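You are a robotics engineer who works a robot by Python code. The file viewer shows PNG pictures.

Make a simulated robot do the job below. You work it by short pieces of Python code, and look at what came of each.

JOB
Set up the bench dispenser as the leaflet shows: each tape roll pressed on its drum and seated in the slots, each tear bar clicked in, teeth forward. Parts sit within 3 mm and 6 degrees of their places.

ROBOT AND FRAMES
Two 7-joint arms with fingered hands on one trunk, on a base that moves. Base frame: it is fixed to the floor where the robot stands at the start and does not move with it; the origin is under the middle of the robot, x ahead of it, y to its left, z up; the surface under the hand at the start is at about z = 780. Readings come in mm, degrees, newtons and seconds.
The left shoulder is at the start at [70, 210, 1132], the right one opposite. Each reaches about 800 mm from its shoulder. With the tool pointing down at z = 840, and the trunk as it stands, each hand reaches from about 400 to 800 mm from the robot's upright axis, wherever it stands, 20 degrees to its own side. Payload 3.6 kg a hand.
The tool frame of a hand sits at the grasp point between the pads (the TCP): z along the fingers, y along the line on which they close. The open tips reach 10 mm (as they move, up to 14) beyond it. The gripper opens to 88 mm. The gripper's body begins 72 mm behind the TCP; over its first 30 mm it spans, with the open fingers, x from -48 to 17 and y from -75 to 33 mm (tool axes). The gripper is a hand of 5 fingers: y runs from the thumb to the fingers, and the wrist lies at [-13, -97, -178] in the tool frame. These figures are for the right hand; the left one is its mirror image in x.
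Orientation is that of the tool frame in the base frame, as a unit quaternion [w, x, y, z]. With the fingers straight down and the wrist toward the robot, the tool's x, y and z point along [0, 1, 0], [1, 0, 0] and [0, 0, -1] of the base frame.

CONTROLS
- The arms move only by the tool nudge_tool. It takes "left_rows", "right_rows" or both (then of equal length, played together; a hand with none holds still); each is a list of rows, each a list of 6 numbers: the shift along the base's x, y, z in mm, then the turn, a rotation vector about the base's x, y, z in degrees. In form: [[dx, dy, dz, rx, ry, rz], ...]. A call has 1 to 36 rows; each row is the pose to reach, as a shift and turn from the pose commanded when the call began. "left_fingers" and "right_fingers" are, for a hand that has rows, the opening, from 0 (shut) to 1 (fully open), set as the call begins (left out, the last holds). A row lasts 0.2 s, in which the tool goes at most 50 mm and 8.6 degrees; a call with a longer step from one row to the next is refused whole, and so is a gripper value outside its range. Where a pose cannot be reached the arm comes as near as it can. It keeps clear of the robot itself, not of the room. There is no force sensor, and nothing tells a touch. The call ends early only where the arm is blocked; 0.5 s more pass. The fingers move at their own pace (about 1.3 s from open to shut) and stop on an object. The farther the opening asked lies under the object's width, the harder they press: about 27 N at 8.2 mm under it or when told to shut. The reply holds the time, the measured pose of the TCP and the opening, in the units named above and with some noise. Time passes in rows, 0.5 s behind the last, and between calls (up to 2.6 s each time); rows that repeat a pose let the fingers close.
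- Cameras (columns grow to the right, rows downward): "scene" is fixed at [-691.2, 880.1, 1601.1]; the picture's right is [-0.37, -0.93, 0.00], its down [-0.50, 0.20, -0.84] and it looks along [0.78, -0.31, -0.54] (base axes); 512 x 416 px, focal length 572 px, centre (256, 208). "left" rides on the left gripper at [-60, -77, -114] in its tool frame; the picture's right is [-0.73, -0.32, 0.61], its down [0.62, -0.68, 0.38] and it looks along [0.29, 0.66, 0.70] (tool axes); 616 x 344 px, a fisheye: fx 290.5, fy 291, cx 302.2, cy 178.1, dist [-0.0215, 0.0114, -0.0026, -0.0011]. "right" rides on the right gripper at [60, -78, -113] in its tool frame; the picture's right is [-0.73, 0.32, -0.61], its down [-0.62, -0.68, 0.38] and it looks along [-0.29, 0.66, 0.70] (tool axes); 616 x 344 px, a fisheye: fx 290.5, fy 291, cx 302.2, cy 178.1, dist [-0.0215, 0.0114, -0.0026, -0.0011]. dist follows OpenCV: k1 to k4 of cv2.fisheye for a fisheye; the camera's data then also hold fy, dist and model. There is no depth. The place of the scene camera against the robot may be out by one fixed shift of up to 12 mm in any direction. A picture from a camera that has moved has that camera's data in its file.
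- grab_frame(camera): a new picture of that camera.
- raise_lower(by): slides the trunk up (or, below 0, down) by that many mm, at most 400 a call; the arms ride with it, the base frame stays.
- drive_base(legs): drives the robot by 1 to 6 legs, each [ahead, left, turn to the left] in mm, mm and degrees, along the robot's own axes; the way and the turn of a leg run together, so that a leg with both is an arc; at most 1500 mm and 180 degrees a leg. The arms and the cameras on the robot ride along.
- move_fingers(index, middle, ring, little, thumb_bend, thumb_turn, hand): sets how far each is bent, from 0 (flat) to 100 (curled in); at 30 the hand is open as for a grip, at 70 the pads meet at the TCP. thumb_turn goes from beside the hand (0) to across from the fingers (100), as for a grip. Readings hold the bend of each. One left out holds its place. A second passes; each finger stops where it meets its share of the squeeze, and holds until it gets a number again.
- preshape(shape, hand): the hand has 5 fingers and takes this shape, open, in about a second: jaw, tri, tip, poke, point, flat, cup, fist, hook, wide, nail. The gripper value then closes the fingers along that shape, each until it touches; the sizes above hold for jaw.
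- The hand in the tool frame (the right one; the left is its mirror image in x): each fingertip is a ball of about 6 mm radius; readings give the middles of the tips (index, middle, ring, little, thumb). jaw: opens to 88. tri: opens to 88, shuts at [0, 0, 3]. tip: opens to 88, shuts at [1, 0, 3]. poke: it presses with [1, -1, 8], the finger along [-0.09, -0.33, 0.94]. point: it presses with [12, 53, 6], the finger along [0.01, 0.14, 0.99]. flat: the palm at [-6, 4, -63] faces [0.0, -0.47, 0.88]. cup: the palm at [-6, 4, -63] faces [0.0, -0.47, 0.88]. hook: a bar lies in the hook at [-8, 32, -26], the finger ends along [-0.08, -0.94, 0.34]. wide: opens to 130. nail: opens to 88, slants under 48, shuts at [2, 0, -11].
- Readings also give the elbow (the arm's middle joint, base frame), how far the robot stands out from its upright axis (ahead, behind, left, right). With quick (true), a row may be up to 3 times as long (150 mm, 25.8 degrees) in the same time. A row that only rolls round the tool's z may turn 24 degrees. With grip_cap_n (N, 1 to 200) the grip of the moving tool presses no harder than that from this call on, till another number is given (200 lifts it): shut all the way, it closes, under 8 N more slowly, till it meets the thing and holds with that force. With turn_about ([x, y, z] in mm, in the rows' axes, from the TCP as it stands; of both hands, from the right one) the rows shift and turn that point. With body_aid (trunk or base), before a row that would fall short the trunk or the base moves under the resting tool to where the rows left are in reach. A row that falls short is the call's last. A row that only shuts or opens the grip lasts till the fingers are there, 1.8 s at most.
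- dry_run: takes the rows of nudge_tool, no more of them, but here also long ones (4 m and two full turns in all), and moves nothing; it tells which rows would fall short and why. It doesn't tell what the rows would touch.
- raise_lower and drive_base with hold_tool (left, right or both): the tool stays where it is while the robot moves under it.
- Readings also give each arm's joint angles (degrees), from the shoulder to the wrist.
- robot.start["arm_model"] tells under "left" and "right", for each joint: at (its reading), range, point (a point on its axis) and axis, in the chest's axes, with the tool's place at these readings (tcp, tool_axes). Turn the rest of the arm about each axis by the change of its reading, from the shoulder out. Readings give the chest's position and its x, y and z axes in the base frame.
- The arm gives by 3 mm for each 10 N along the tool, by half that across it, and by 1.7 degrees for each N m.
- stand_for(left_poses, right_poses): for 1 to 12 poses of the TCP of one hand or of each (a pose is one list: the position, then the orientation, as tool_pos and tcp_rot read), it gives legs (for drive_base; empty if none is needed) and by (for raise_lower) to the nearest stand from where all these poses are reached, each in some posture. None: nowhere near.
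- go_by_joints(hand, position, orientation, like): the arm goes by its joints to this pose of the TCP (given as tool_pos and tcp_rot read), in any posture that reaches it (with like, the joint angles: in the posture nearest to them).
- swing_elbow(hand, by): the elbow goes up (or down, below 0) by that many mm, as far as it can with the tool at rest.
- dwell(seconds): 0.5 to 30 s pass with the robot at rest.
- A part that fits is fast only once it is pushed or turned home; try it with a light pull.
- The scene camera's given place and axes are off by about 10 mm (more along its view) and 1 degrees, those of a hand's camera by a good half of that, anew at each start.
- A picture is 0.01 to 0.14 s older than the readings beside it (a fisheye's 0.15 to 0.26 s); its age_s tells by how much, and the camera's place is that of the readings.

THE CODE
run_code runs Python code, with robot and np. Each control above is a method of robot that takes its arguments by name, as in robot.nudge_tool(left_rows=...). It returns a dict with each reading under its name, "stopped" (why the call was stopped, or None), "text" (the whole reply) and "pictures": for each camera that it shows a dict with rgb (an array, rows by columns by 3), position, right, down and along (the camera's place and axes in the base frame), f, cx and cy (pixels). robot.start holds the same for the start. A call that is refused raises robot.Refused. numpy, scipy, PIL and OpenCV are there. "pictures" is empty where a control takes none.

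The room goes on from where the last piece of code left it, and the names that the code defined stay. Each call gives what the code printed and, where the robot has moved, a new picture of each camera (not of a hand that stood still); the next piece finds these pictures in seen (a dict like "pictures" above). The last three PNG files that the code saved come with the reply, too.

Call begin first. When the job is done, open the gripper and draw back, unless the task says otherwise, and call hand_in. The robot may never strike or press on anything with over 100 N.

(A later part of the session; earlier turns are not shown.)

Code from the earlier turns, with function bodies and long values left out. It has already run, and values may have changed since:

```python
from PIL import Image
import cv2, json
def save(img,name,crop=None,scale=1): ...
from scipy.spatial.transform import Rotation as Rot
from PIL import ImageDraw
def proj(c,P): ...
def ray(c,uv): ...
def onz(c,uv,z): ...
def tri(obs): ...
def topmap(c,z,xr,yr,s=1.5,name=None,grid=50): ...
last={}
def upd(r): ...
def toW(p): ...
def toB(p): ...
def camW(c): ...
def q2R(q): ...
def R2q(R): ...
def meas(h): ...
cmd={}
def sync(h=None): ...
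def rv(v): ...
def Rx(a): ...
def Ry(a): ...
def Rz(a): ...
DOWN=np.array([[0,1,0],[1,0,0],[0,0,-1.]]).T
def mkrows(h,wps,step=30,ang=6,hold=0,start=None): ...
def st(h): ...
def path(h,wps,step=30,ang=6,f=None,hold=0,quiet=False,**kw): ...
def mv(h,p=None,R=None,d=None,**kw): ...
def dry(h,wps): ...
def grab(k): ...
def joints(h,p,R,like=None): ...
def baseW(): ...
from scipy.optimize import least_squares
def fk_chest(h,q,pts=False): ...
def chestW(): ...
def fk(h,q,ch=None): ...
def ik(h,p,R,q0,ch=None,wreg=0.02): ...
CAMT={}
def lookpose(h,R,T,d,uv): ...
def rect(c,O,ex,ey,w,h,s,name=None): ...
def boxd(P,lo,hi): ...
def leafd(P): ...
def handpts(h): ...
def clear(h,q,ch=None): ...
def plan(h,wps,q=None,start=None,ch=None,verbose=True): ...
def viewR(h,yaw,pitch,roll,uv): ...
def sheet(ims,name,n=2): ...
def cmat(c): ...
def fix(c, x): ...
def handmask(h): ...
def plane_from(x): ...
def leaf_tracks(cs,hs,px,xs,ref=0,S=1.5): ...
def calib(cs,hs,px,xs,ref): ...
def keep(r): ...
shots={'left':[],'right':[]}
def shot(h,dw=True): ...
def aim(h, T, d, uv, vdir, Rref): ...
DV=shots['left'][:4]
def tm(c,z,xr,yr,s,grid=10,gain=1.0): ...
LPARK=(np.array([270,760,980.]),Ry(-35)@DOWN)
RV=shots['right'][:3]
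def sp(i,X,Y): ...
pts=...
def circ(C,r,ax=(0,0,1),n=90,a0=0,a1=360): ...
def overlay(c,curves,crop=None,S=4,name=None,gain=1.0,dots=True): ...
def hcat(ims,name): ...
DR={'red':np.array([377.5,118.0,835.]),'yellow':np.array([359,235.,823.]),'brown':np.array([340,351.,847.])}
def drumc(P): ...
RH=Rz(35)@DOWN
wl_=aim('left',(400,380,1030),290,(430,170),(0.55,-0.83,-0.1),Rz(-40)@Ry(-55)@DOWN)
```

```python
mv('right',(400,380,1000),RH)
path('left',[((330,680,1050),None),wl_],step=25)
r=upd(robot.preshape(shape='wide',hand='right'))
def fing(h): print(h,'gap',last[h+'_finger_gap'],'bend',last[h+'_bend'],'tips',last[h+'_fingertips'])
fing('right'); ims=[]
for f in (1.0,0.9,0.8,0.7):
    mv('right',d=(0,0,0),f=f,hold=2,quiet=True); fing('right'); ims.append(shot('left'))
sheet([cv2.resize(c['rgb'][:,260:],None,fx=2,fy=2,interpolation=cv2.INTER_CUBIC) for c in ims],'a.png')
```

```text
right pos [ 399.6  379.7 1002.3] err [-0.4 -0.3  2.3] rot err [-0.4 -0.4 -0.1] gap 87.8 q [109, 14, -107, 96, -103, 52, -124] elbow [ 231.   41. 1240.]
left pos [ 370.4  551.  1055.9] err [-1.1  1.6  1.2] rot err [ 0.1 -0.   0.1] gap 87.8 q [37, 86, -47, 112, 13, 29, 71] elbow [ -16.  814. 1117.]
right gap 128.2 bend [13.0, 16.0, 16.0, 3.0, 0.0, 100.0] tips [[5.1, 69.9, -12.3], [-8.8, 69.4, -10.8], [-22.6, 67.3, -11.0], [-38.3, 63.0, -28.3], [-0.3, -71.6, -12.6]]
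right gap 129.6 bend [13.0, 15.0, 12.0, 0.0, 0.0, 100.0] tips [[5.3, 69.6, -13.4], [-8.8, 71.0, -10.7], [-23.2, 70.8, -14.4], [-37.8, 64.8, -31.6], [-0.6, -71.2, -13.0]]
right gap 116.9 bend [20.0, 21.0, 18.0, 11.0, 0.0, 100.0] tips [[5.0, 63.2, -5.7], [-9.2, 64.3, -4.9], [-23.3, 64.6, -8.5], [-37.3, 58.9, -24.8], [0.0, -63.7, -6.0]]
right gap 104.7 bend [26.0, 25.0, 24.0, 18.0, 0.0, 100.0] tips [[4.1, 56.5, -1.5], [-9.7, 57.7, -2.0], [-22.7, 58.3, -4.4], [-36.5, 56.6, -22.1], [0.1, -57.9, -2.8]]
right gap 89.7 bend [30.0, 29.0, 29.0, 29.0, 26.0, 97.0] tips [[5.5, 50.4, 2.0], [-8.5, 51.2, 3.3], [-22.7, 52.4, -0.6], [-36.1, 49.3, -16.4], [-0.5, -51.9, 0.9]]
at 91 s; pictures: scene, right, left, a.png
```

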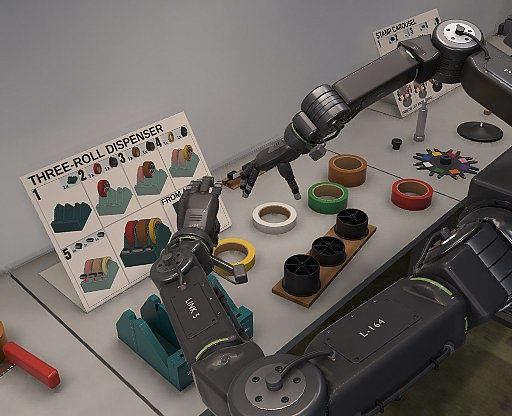

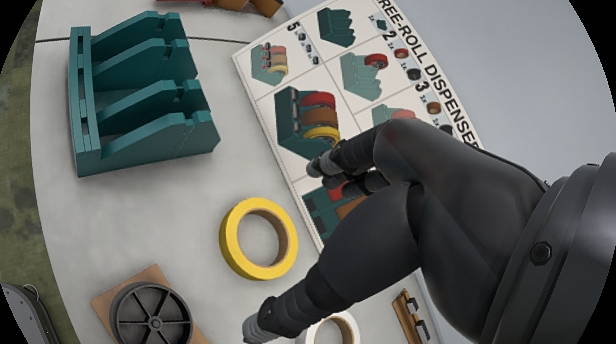

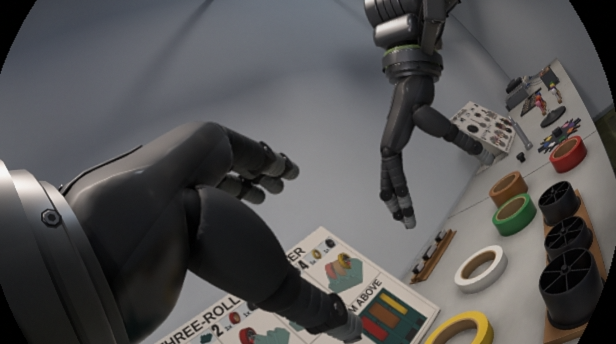

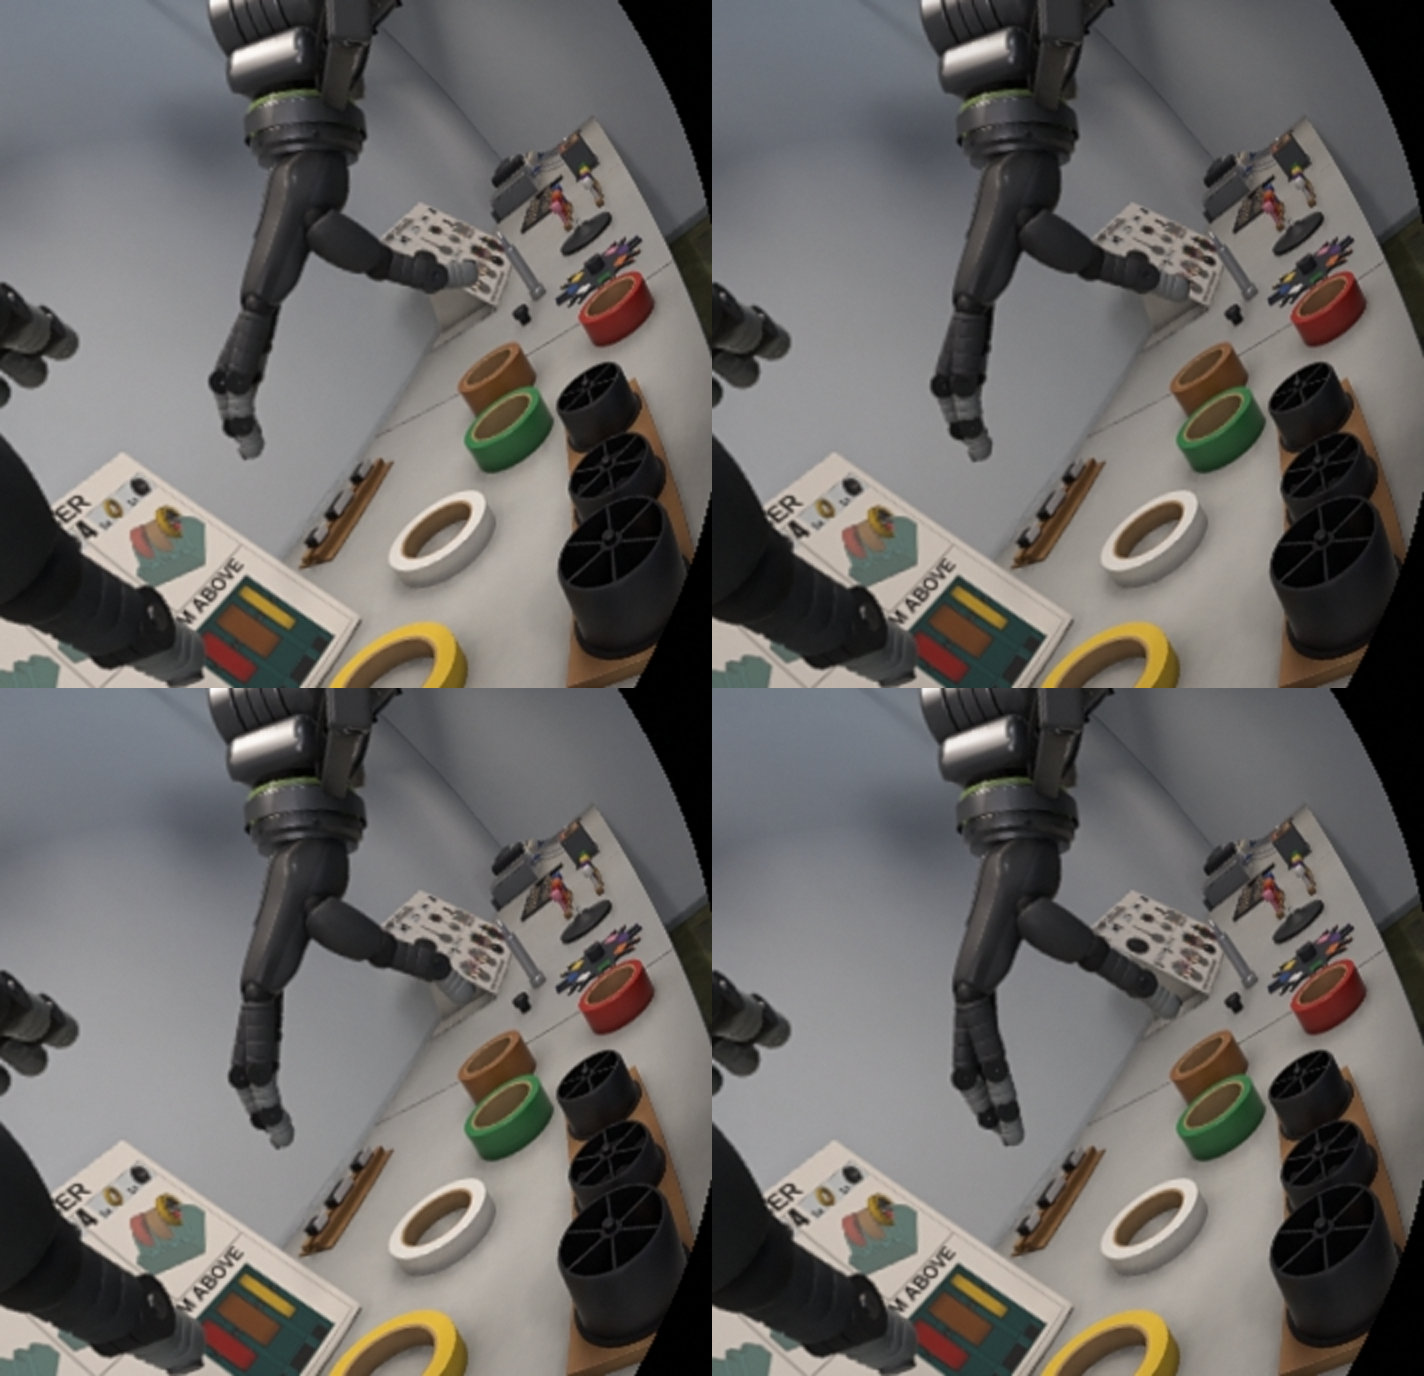

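```python
def toolview(c,p,R,x=3,S=3.6,yr=(-100,90),zr=(-125,25)):
    c=dict(c); c['rgb']=np.clip(255*(c['rgb']/255.)**(1/1.6),0,255).astype(np.uint8)
    im=Image.fromarray(rect(c,p+R@np.array([x,yr[1],zr[0]]),-R[:,1],R[:,2],yr[1]-yr[0],zr[1]-zr[0],S)); dr=ImageDraw.Draw(im,'RGBA')
    for y in range(-100,91,10):
        q=(yr[1]-y)*S; dr.line([(q,0),(q,im.height)],fill=(0,255,255,50)); 
        if y%20==0: dr.text((q+2,2),str(y),fill=(255,255,0))
    for z in range(-120,21,10):
        q=(z-zr[0])*S; dr.line([(0,q),(im.width,q)],fill=(0,255,255,50)); dr.text((2,q),str(z),fill=(255,255,0))
    return np.array(im)
p,R=meas('right')
sheet([toolview(c,p,R) for c in ims],'a.png')
```

```text
at 91 s; pictures: a.png
```

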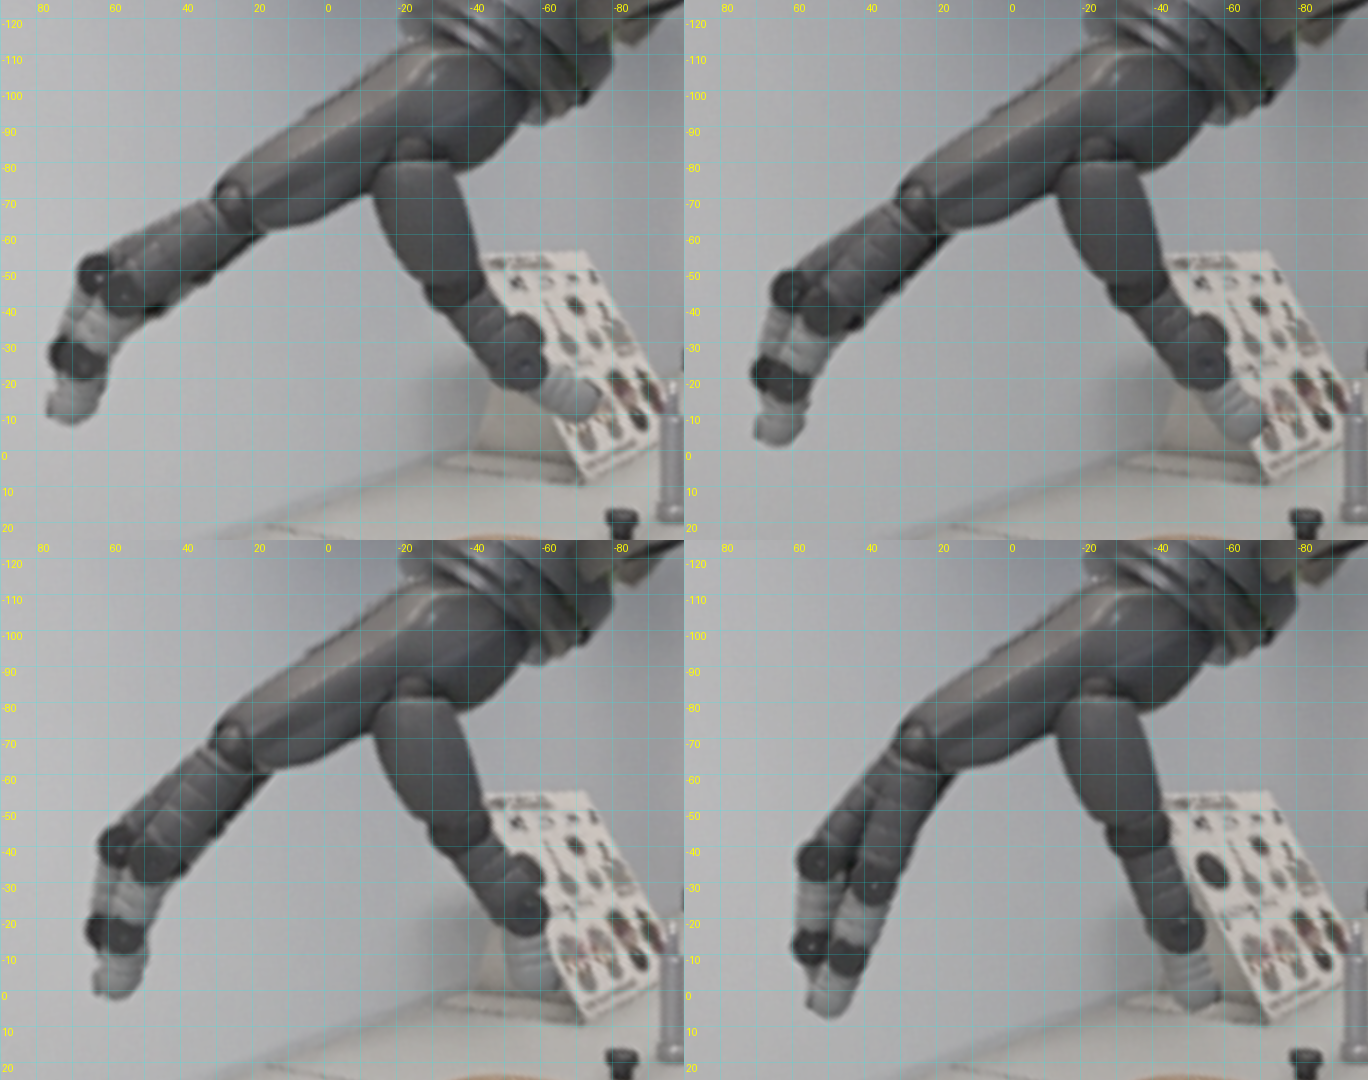

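```python
path('left',[((330,680,1050),None),LPARK],step=30)
wr=[aim('right',T_,d,(180,160),v,Rz(yw)@DOWN) for T_,d,v,yw in [((545,-102,828),240,(0.45,-0.1,-1),-10),((348,-118,816),230,(0.15,0.05,-1),-20)]]
plan('right',wr)
n0=len(shots['right'])
for w in wr:
    if not mv('right',*w,step=30,f=1.0): break
    shot('right')
sheet([cv2.resize(c['rgb'][:,:356],None,fx=2,fy=2,interpolation=cv2.INTER_CUBIC) for c in shots['right'][n0:]],'a.png')
```

```text
left pos [270.4 761.5 979.4] err [ 0.4  1.5 -0.6] rot err [ 0.   0.1 -0.1] gap 87.8 q [51, 121, -82, 130, 124, 18, -31] elbow [-159.  789. 1229.]
[ 494. -161.  929.] q [  95.   58. -104.   67. -101.   55. -155.] err 0.0 {}
[ 319. -190.  907.] q [  96.   83. -104.   91.  -94.   70. -153.] err 0.0 {'rolls': 48, 'other': 16}
right pos [ 493.4 -162.3  933.1] err [-0.6 -1.6  3.8] rot err [-0.5  0.2 -0.1] gap 129.6 q [106, 56, -122, 68, -94, 50, -153] elbow [ 131. -152. 1180.]
right pos [ 317.4 -190.7  909.1] err [-1.3 -0.8  2.4] rot err [-0.3  0.3  0.2] gap 129.6 q [112, 83, -121, 92, -93, 69, -153] elbow [   3. -211. 1151.]
at 103 s; pictures: scene, right, left, a.png
```

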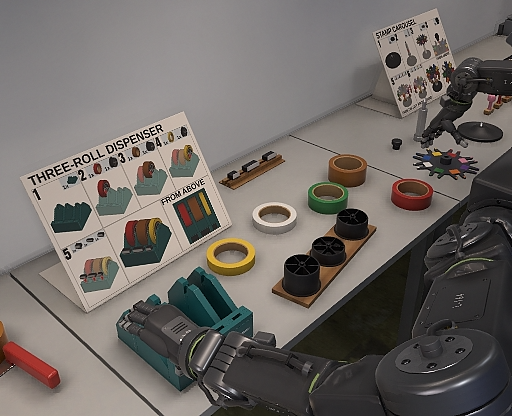

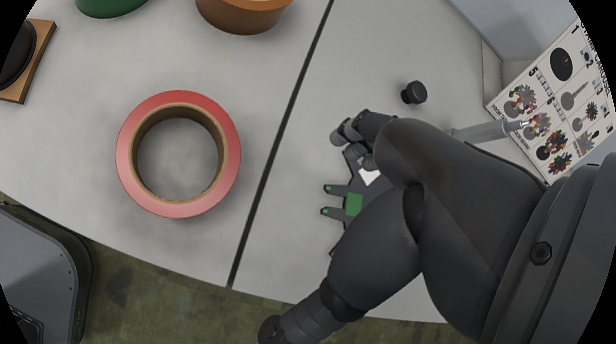

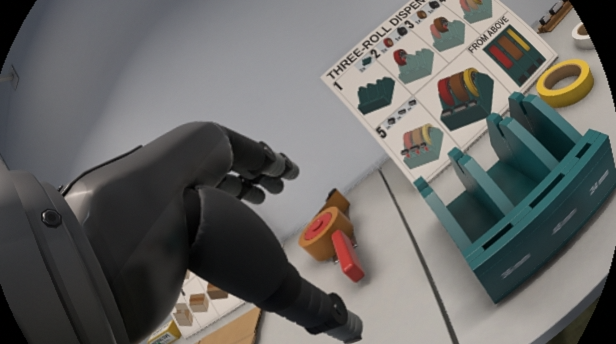

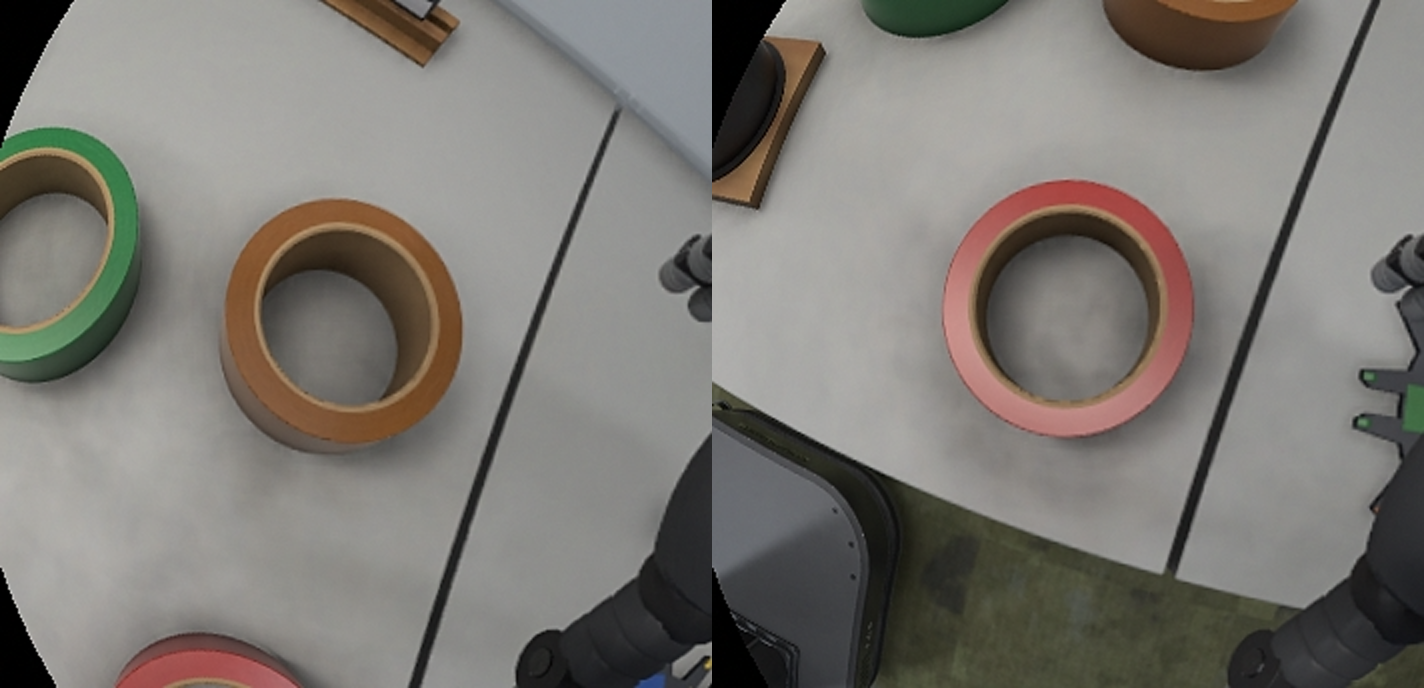

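```python
from scipy.ndimage import map_coordinates, gaussian_filter1d
def lab(c):
    if '_lab' not in c: c['_lab']=cv2.cvtColor(c['rgb'].astype(np.float32)/255,cv2.COLOR_RGB2Lab)
    return c['_lab']
def edgefit(model,x0,ranges=(6,4,2.5,1.5),prior=None,thr=1.5,ret=False,wl=1.0):
    # model(x) -> list of (cam, P Nx3, T Nx3 tangent, visible mask)
    x=np.array(x0,float)
    for rg in ranges:
        items=model(x); tg=[]
        for c,P,T,vis in items:
            uv=proj(c,P); t=proj(c,P+T*0.3)-uv; t/=np.maximum(np.linalg.norm(t,axis=1,keepdims=True),1e-9); n=np.c_[-t[:,1],t[:,0]]
            H,W=c['rgb'].shape[:2]; vis=vis&(uv[:,0]>4)&(uv[:,0]<W-5)&(uv[:,1]>4)&(uv[:,1]<H-5)
            if c.get('model')=='fisheye': vis&=np.hypot(uv[:,0]-c['cx'],uv[:,1]-c['cy'])<305
            if 'mask' in c: vis&=c['mask'][np.clip(uv[:,1].round().astype(int),0,H-1),np.clip(uv[:,0].round().astype(int),0,W-1)]==0
            ss=np.arange(-rg-1.5,rg+1.51,0.25); L=lab(c); prof=0
            for o in(-1,0,1):
                Q=uv[:,None]+t[:,None]*o+n[:,None]*ss[None,:,None]
                prof=prof+np.stack([map_coordinates(L[...,k],[Q[...,1],Q[...,0]],order=1,mode='nearest') for k in range(3)],-1)/3
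            g=gaussian_filter1d(prof,2.0,axis=1,order=1)*4; g[...,0]*=wl; g=np.linalg.norm(g,axis=-1)
            g2=g*np.exp(-0.5*(ss/(rg*0.9))**2); g2[:,np.abs(ss)>rg]=0
            loc=np.zeros_like(g,bool); loc[:,1:-1]=(g[:,1:-1]>=g[:,:-2])&(g[:,1:-1]>=g[:,2:]); g2*=loc
            k=g2.argmax(1); ok=vis&(g2.max(1)>0)&(g[np.arange(len(k)),k]>thr)
            tg.append((uv+n*ss[k][:,None],n,ok))
        def f(x):
            r=[((proj(c,P)-q)*n).sum(1)[ok] for (c,P,T,v),(q,n,ok) in zip(model(x),tg)]
            if prior is not None: r.append(prior(x))
            return np.concatenate(r)
        o=least_squares(f,x,loss='cauchy',f_scale=max(0.4,rg/5)); x=o.x
    r=f(x); info=(len(r),round(float(np.median(np.abs(r))),2))
    return x,info
def frame(ax):
    ax=np.asarray(ax,float);ax=ax/np.linalg.norm(ax); e1=np.array([1.,0,0])-ax[0]*ax
    if np.linalg.norm(e1)<0.3: e1=np.array([0,1.,0])-ax[1]*ax
    e1/=np.linalg.norm(e1); return np.stack([e1,np.cross(ax,e1),ax],1)
def ring(C,F,r,h,n=72):
    t=np.linspace(0,2*np.pi,n,endpoint=False)
    return C+np.c_[r*np.cos(t),r*np.sin(t),np.full(n,h)]@F.T, np.c_[-np.sin(t),np.cos(t),0*t]@F.T
def vis_solid(c,P,C,F,solids):
    d=c['position']-P; d/=np.linalg.norm(d,axis=1,keepdims=True); s_=np.r_[np.arange(1,10,1.),np.arange(10,120,2.5)]
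    Q=((P-C)[:,None]+d[:,None]*s_[None,:,None])@F; rr=np.hypot(Q[...,0],Q[...,1]); ok=np.ones(len(P),bool)
    for r0,r1,h0,h1 in solids: ok&=~((rr>r0+.05)&(rr<r1-.05)&(Q[...,2]>h0+.05)&(Q[...,2]<h1-.05)).any(1)
    return ok
def roll_items(c,C,F,Ro,w,ri=38.1):
    # C centre of the top face, F[:,2] outward from the top face
    out=[];sol=[(ri,Ro,-w,0)]
    for r,h in((Ro,0),(ri,0),(Ro,-w),(ri,-w)):
        P,T=ring(C,F,r,h); out.append((c,P,T,vis_solid(c,P,C,F,sol)))
    return out
def show(items,name=None,S=4,gain=1.2,crop=None):
    c=items[0][0]; return overlay(c,[P[v] for cc,P,T,v in items if v.any() and cc is c],S=S,gain=gain,name=name,crop=crop)
ROLL={'red':dict(w=36,Ro=52),'brown':dict(w=48,Ro=52),'yellow':dict(w=24,Ro=54)}
ims=[]
for k,c,x0 in(('brown',shots['right'][-2],(545,-102)),('red',shots['right'][-1],(348,-118))):
    w=ROLL[k]['w']; uv0={'brown':(172,160),'red':(178,154)}[k]; P=onz(c,uv0,780+w)
    m=lambda x: roll_items(c,x[:3],np.eye(3),x[3],w)
    x,info=edgefit(m,[*P,52]); print(k,x,info); ROLL[k]['C']=x[:3]; ims.append(show(m(x),S=4.5))
hcat(ims,'a.png')
```

```text
brown [547.58 -97.52 825.46  53.02] (205, 0.24)
red [ 352.34 -114.16  814.12   51.79] (206, 0.25)
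at 103 s; pictures: a.png
```

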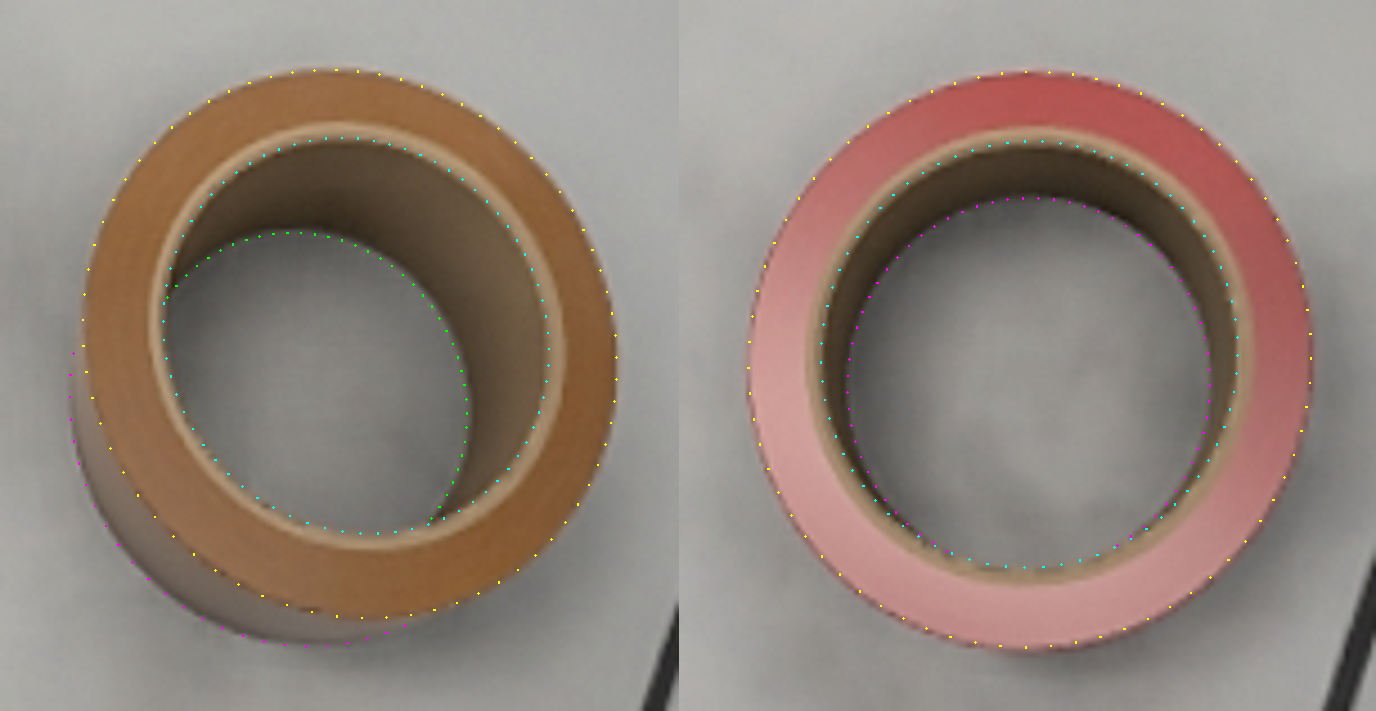

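```python
ROLL['red']['Ro']=51.5; ROLL['brown']['Ro']=52.5
def goto(h,p,R=None,**kw):
    # reach p by the readings: allow for the present offset between command and reading
    off=meas(h)[0]-cmd[h][0]
    return mv(h,np.asarray(p,float)-off,R,**kw)
def camtool(c,h):
    # tool pose implied by the (corrected) camera pose
    R=cmat(c)@cmat(CAMT[h]).T; return c['position']-R@CAMT[h]['position'],R
RG=Rz(0)@DOWN
C=np.array([352.1,-114.2,816]); pg=C-RG@np.array([-2,2,-11.])
plan('right',[(pg+[0,0,45],RG),(pg,RG)])
goto('right',pg+[0,0,45],RG,step=20)
c=shot('right')
def addmask(c,thr=None):
    L=lab(c); chroma=np.hypot(L[...,1],L[...,2]); return c
m=lambda x: roll_items(c,np.r_[x[:2],816],np.eye(3),51.5,36)
x,info=edgefit(m,C[:2]); print(x,info); show(m(x),'a.png',S=3)
p,R=camtool(c,'right'); print('in tool',R.T@(np.r_[x,816]-p),p-c['tp'])
```

```text
[ 350. -112.  850.] q [  73.   85.  -94.  109. -122.   40. -141.] err 0.0 {'rolls': 7, 'other': 45}
[ 350. -112.  805.] q [  63.   82.  -91.  105. -129.   34. -136.] err 0.0 {'table': 14, 'rolls': -10}
right pos [ 350.3 -112.7  851.3] err [-1.3 -1.6  3.8] rot err [-0.4  0.  -0.3] gap 129.6 q [102, 85, -124, 110, -122, 38, -138] elbow [  -7. -214. 1138.]
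[ 351.89 -116.12] (173, 0.42)
in tool [-2.55  0.75 33.88] [ 0.89 -0.61 -1.44]
at 105 s; pictures: scene, right, a.png
```

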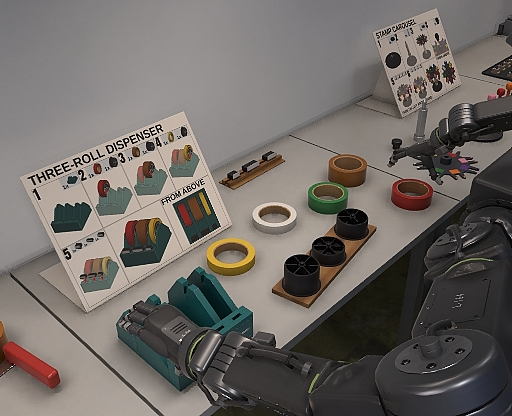

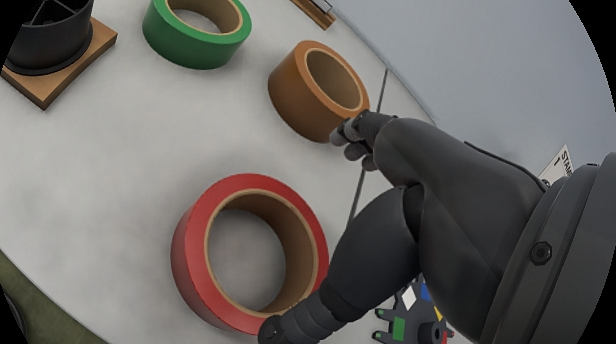

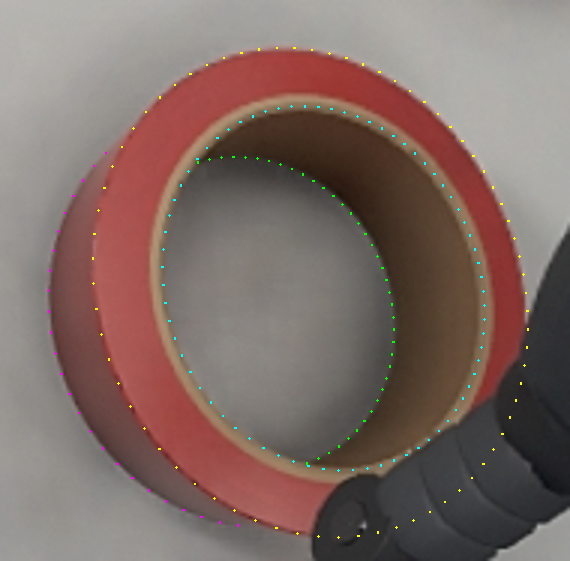

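```python
mv('right',d=(-1,-0.5,-44),step=9)
c1=shot('right',dw=False)
mv('right',d=(0,0,0),f=0.0,hold=3); fing('right')
c=shot('right')
def fit_held(c,h,k,x0=None,C0=None,F0=None,items=None):
    # pose of the roll's top face (centre, tilt) from one picture
    it=items or (lambda c,C,F: roll_items(c,C,F,ROLL[k]['Ro'],ROLL[k]['w'],37.9))
    m=lambda x: it(c,C0+x[:3],F0@rv([x[3],x[4],0]))
    x,info=edgefit(m,np.zeros(5) if x0 is None else x0)
    return C0+x[:3],F0@rv([x[3],x[4],0]),info,m(x)
C,F,info,it=fit_held(c,'right','red',C0=np.array([352,-116,816.]),F0=np.eye(3)); print(C,F[:,2],info); show(it,'a.png',S=3)
```

```text
right pos [ 349.2 -112.9  807. ] err [-1.3 -1.2  3.5] rot err [-0.3  0.1 -0.2] gap 129.6 q [95, 81, -126, 106, -131, 31, -130] elbow [  12. -208. 1132.]
right pos [ 347.3 -112.9  809. ] err [-3.3 -1.2  5.5] rot err [-0.3  0.3 -0.3] gap 94.5 q [96, 81, -126, 106, -130, 31, -131] elbow [  11. -209. 1133.]
right gap 94.5 bend [26.0, 26.0, 28.0, 33.0, 36.0, 97.0] tips [[5.4, 55.6, -1.6], [-10.1, 56.1, 1.1], [-23.8, 52.2, 0.0], [-35.7, 46.7, -14.8], [0.6, -56.5, -0.9]]
[ 349.46 -114.67  814.74] [-0.01  0.01  1.  ] (137, 0.32)
at 110 s; pictures: scene, right, a.png
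```

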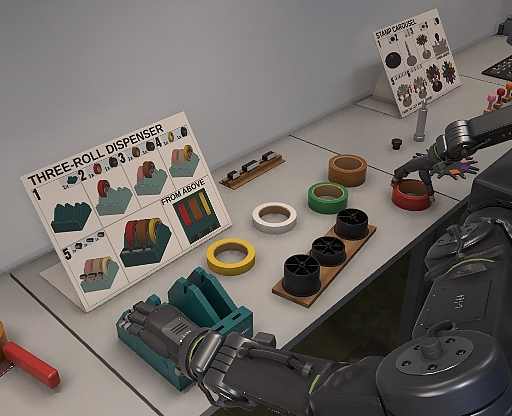

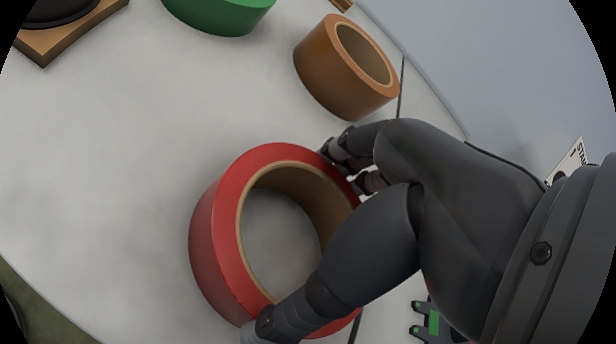

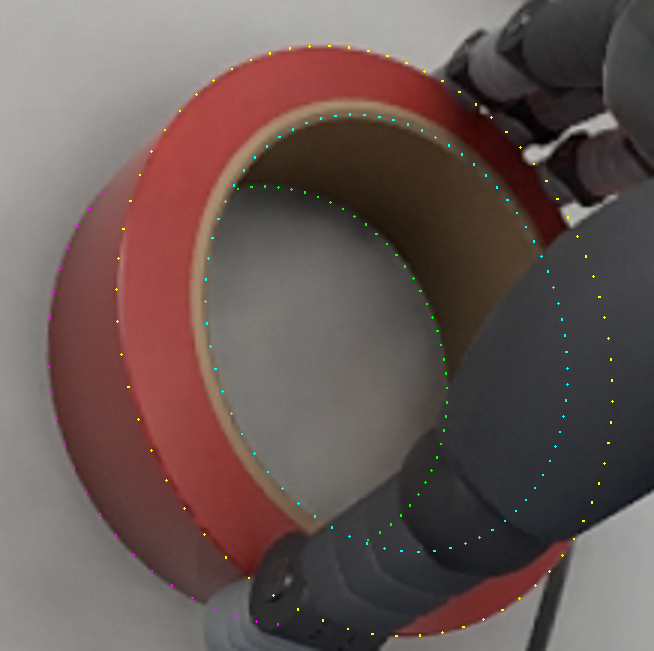

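```python
def polymask(poly):
    m=np.zeros((344,616),np.uint8); cv2.fillPoly(m,[np.array(poly,np.int32)],1); return m
MASKR=polymask([(236,344),(238,325),(252,318),(256,302),(272,300),(300,279),(303,262),(318,255),(332,222),(352,203),(340,178),(315,155),(322,135),(350,120),(385,110),(470,132),(545,172),(616,140),(616,344),(365,344),(365,305),(335,322),(290,344)])
def held_state(h,k,Ct,Ft=None,mask=None,items=None,name='a.png',dw=True):
    c=shot(h,dw); c['mask']=mask if mask is not None else MASKR
    p,R=camtool(c,h)
    C,F,info,it=fit_held(c,h,k,C0=p+R@Ct,F0=R@Ft,items=items)
    if name: show(it,name,S=3)
    print('roll top',C,'axis',np.round(F[:,2]*57.3,1),'in tool',R.T@(C-p),np.round(R.T@F[:,2]*57.3,1),info)
    return c,C,F,R.T@(C-p),R.T@F
p,R=camtool(c,'right'); Ct=R.T@(C-p); Ft=R.T@F; print(Ct)
mv('right',d=(0,0,22),step=6); fing('right')
c,C,F,Ct,Ft=held_state('right','red',Ct,Ft)
```

```text
[-2.5   0.96 -6.95]
right pos [ 349.4 -112.8  828.8] err [-1.2 -1.2  3.3] rot err [-0.4 -0.1 -0.3] gap 94.5 q [98, 83, -124, 108, -126, 34, -134] elbow [   5. -214. 1135.]
right gap 94.5 bend [26.0, 26.0, 28.0, 33.0, 36.0, 97.0] tips [[6.4, 56.2, -1.2], [-8.7, 55.8, 1.4], [-22.7, 53.0, -1.1], [-35.7, 46.7, -14.8], [-0.1, -55.3, -0.8]]
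roll top [ 350.36 -115.16  835.33] axis [-1.7  1.9 57.2] in tool [-2.44  0.64 -6.93] [  1.4  -1.7 -57.3] (113, 0.2)
at 112 s; pictures: scene, right, a.png
```

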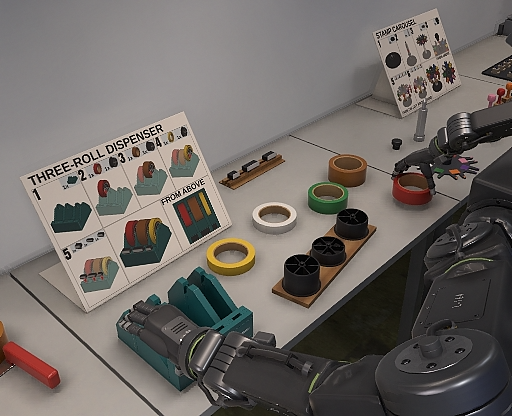

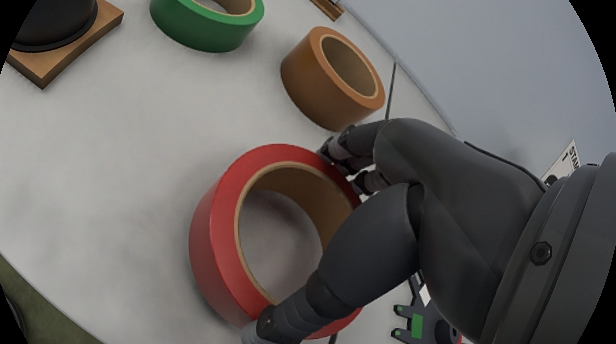

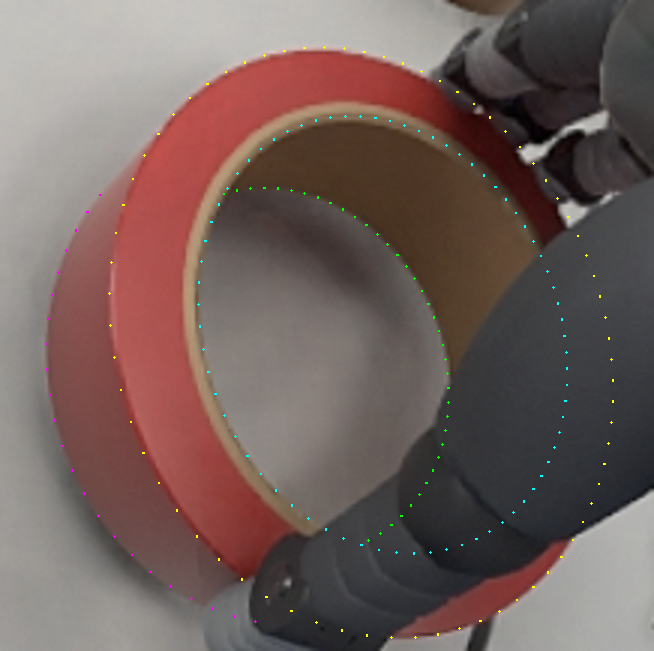

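```python
def rot_to(a,b):
    a=np.asarray(a,float)/np.linalg.norm(a); b=np.asarray(b,float)/np.linalg.norm(b); ax=np.cross(a,b); n=np.linalg.norm(ax)
    return np.eye(3) if n<1e-9 else Rot.from_rotvec(ax/n*np.arctan2(n,a@b)).as_matrix()
def place_cmd(h,Cnow,Cwant,dR=np.eye(3),c=None):
    # commanded pose that takes a held point from Cnow to Cwant with the extra turn dR
    p,R=camtool(c,h) if c is not None else meas(h)
    pn=np.asarray(Cwant,float)-dR@(Cnow-p)
    return cmd[h][0]+(pn-p), dR@cmd[h][1]
dR=rot_to(F[:,2],(0,0,1))
p1,R1_=place_cmd('right',C,(350,-115,895),dR,c); p2,_=place_cmd('right',C,(377.5,118,893),dR,c)
path('right',[(p1,R1_,15),(p2,R1_,20)]); fing('right')
c,C,F,Ct,Ft=held_state('right','red',Ct,Ft)
```

```text
right pos [377.3 120.2 885.7] err [-0.2 -1.5  2.4] rot err [-0.5  0.2 -0.2] gap 93.6 q [95, 53, -111, 120, -132, 62, -99] elbow [ 147. -138. 1153.]
right gap 93.6 bend [27.0, 27.0, 29.0, 33.0, 35.0, 97.0] tips [[5.2, 55.0, -1.4], [-9.8, 54.3, 2.0], [-23.3, 50.3, -0.5], [-35.7, 46.7, -14.8], [0.4, -56.8, -1.2]]
roll top [376.99 117.82 891.15] axis [ 0.4  0.  57.3] in tool [-2.61 -0.57 -6.06] [  1.3  -1.5 -57.3] (111, 0.26)
at 116 s; pictures: scene, right, a.png
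```

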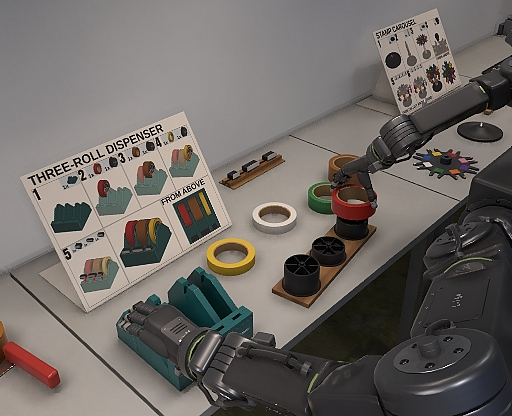

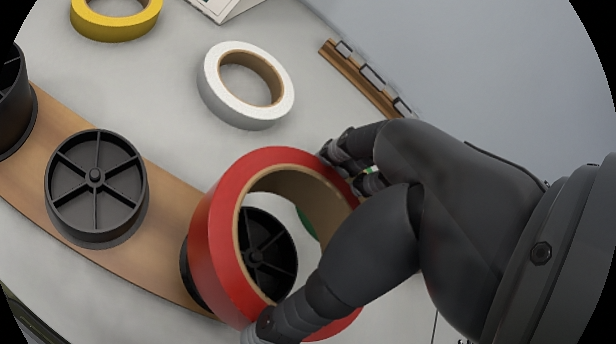

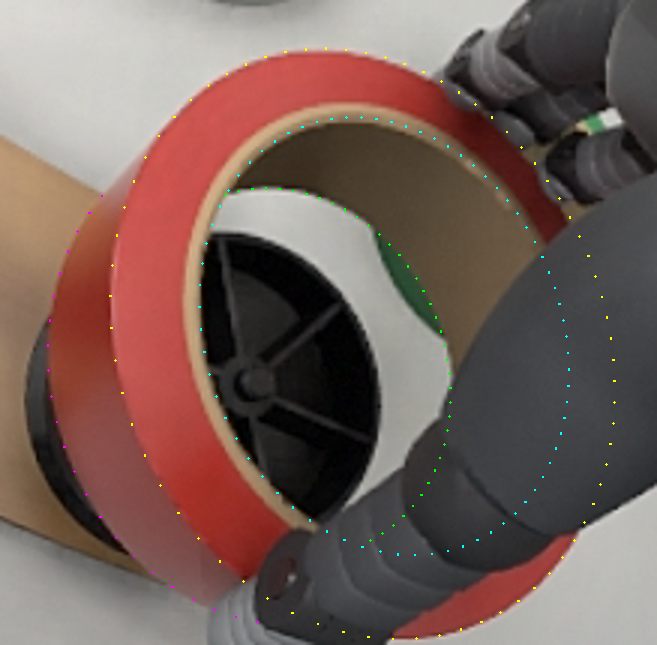

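```python
DM=dict(rt=35.8,rf=41.7,hx=3.5,hf=2.0,rb=37.6,hp=5.5)
def drum_items(c,C,F,w,occ=None,dm=None):
    # C: centre of the drum's top (open) face
    d=dm or DM; H=w+d['hx']; sol=[(0,d['rt'],-H,0),(0,d['rb'],-H,-3),(0,d['rf'],-H,-H+d['hf'])]; out=[]
    for r,h in((d['rt'],0),(d['rf'],-H)):
        P,T=ring(C,F,r,h); v=vis_solid(c,P,C,F,sol)
        if h==0:  # only where the rim stands against the background
            rad=(P-C)/r; v&=((P-c['position'])*rad).sum(1)>0.35*np.abs((P-c['position'])@F[:,2])
        if occ is not None: v&=vis_solid(c,P,occ[0],occ[1],occ[2])
        out.append((c,P,T,v))
    P,T=ring(C,F,d['rt']-2.4,0); rad=(P-C)/(d['rt']-2.4); v=((P-c['position'])*rad).sum(1)>0
    if occ is not None: v&=vis_solid(c,P,occ[0],occ[1],occ[2])
    return out
# size of the drum from the three free views
ims=[]
def m(x):
    d=dict(DM,rt=x[0],rf=x[1],hx=x[2]); out=[]
    for j,(i,k) in enumerate(((1,'red'),(0,'yellow'),(1,'brown'),(2,'yellow'))):
        out+=drum_items(RV[i],np.r_[DR[k][:2]+x[4+2*j:6+2*j],x[3]+ROLL[k]['w']],np.eye(3),ROLL[k]['w'],dm=d)
    return out
x,info=edgefit(m,np.r_[35.8,41.7,3.5,795,np.zeros(8)],ranges=(3,2,1.5),prior=lambda x:np.r_[x[4:]/1.0,(x[2]-3.5)*2]); print(x,info)
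occ=(C,F,[(36.5,53.5,-37.5,1.5)])
m2=lambda x: drum_items(c,x,np.eye(3),36,occ)+drum_items(c,x+DR['yellow']-DR['red'],np.eye(3),24,occ)
x2,info=edgefit(m2,[377.5,118,831],ranges=(4,2,1.5)); print(x2,info)
m3=lambda x: drum_items(c,np.r_[x,x2[2]],np.eye(3),36,occ)
x3,info=edgefit(m3,x2[:2],ranges=(2,1.5)); print(x3,info)
overlay(c,[P[v] for _,P,T,v in m2(x2)]+[circ(x2+[0,0,5.5],3.5,n=12)],S=4.5,gain=1.7,name='a.png');
```

```text
[ 35.6   41.54   3.47 796.57  -0.02   0.02  -0.7   -1.9    0.13  -1.94  -1.56   0.92] (214, 0.07)
[376.37 117.31 830.77] (94, 0.27)
[376.68 118.01] (42, 0.01)
at 116 s; pictures: a.png
```

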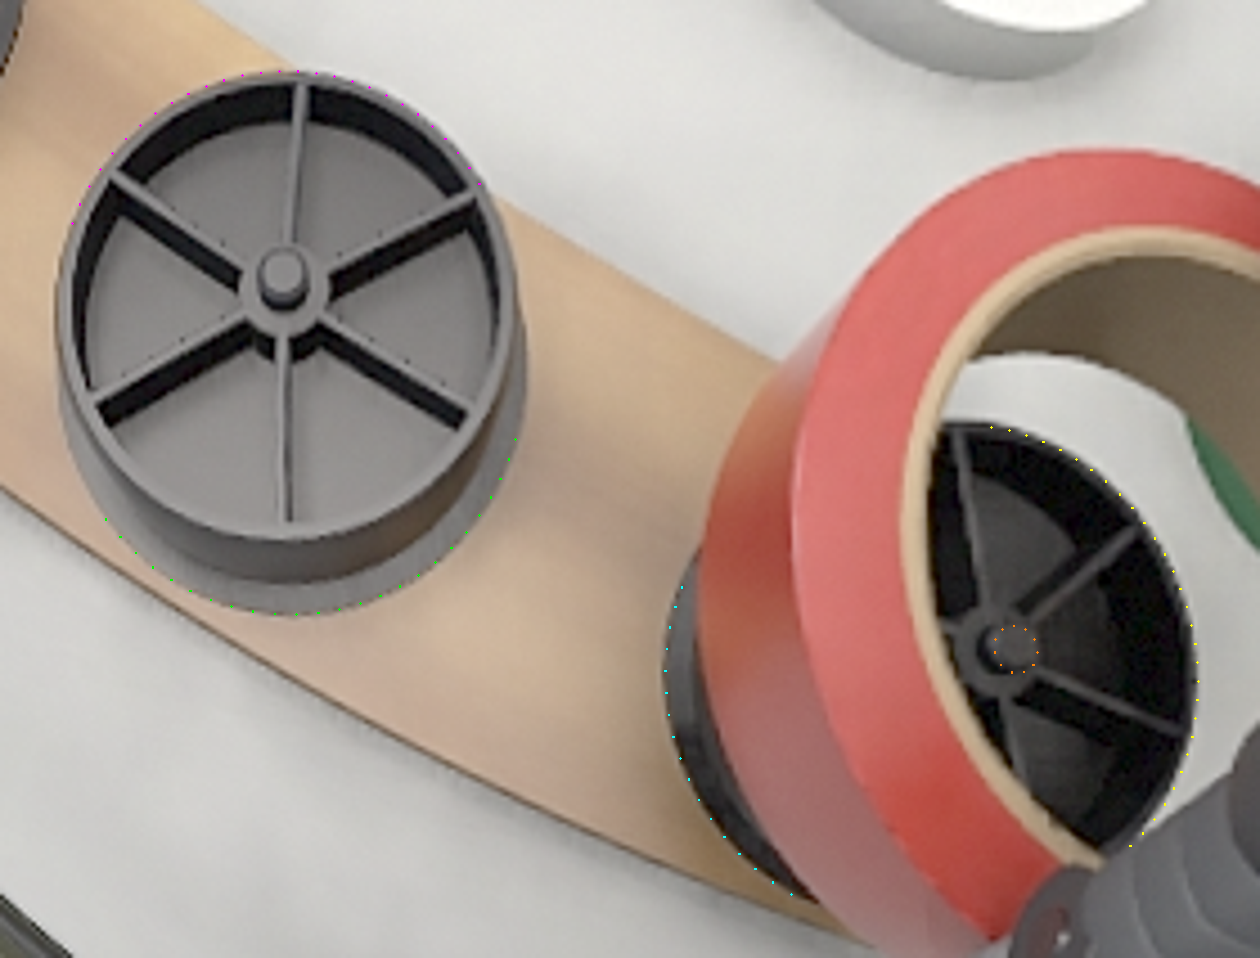

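```python
DM.update(rt=35.6,rf=41.5)
mv('right',d=(-0.1,0,-20),step=7,quiet=True)
mv('right',d=(0,0,-13),step=2.5); fing('right')
c,C,F,Ct,Ft=held_state('right','red',Ct,Ft)
```

```text
right pos [376.5 119.4 852.3] err [-0.9 -2.3  2. ] rot err [-0.5  0.2 -0.2] gap 92.4 q [91, 52, -112, 118, -137, 60, -96] elbow [ 150. -136. 1135.]
right gap 92.4 bend [28.0, 27.0, 29.0, 33.0, 35.0, 97.0] tips [[5.2, 55.0, -1.4], [-8.6, 54.0, 2.3], [-23.3, 50.6, 0.6], [-35.7, 46.7, -14.8], [0.4, -56.8, -1.2]]
roll top [377.08 117.45 857.34] axis [ 1.1 -0.  57.3] in tool [-2.72 -0.56 -4.97] [  1.3  -0.7 -57.3] (102, 0.25)
at 120 s; pictures: scene, right, a.png
```

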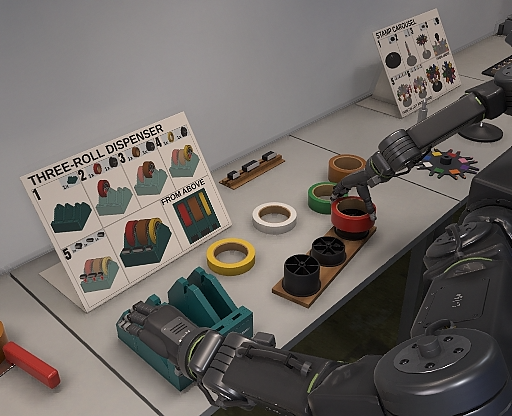

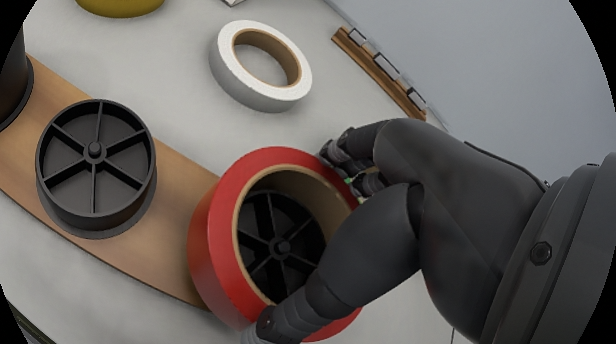

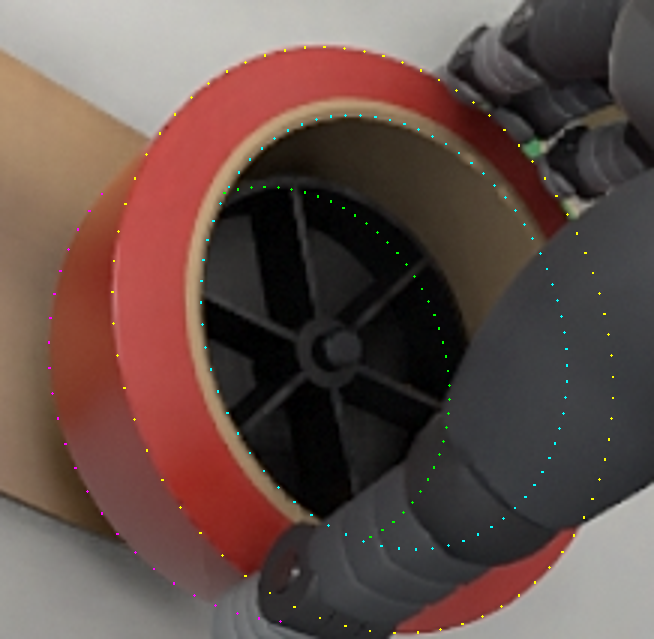

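```python
mv('right',d=(0,0,-18),step=3); 
mv('right',d=(0,0,-5),step=2); 
mv('right',d=(0,0,-5),step=2); fing('right')
c,C,F,Ct,Ft=held_state('right','red',Ct,Ft)
```

```text
right pos [375.4 120.5 833.8] err [-2.  -1.3  1.5] rot err [-0.5  0.2 -0.2] gap 92.2 q [88, 52, -113, 117, -140, 59, -95] elbow [ 152. -135. 1127.]
right pos [376.  120.9 829.7] err [-1.4 -0.9  2.4] rot err [-0.5  0.2 -0.2] gap 92.3 q [88, 51, -113, 116, -141, 59, -94] elbow [ 154. -134. 1122.]
right pos [376.5 121.2 824.8] err [-0.9 -0.6  2.5] rot err [-0.5  0.2 -0.2] gap 92.2 q [87, 51, -113, 116, -142, 58, -94] elbow [ 155. -133. 1120.]
right gap 92.2 bend [28.0, 27.0, 30.0, 33.0, 28.0, 97.0] tips [[4.2, 54.3, -1.3], [-8.8, 54.1, 3.5], [-22.9, 49.5, -0.3], [-35.7, 46.7, -14.8], [0.4, -56.8, -1.2]]
roll top [376.68 117.42 830.37] axis [ 0.7  0.5 57.3] in tool [-2.52 -0.91 -4.79] [  1.8  -1.  -57.3] (104, 0.24)
at 124 s; pictures: scene, right, a.png
```

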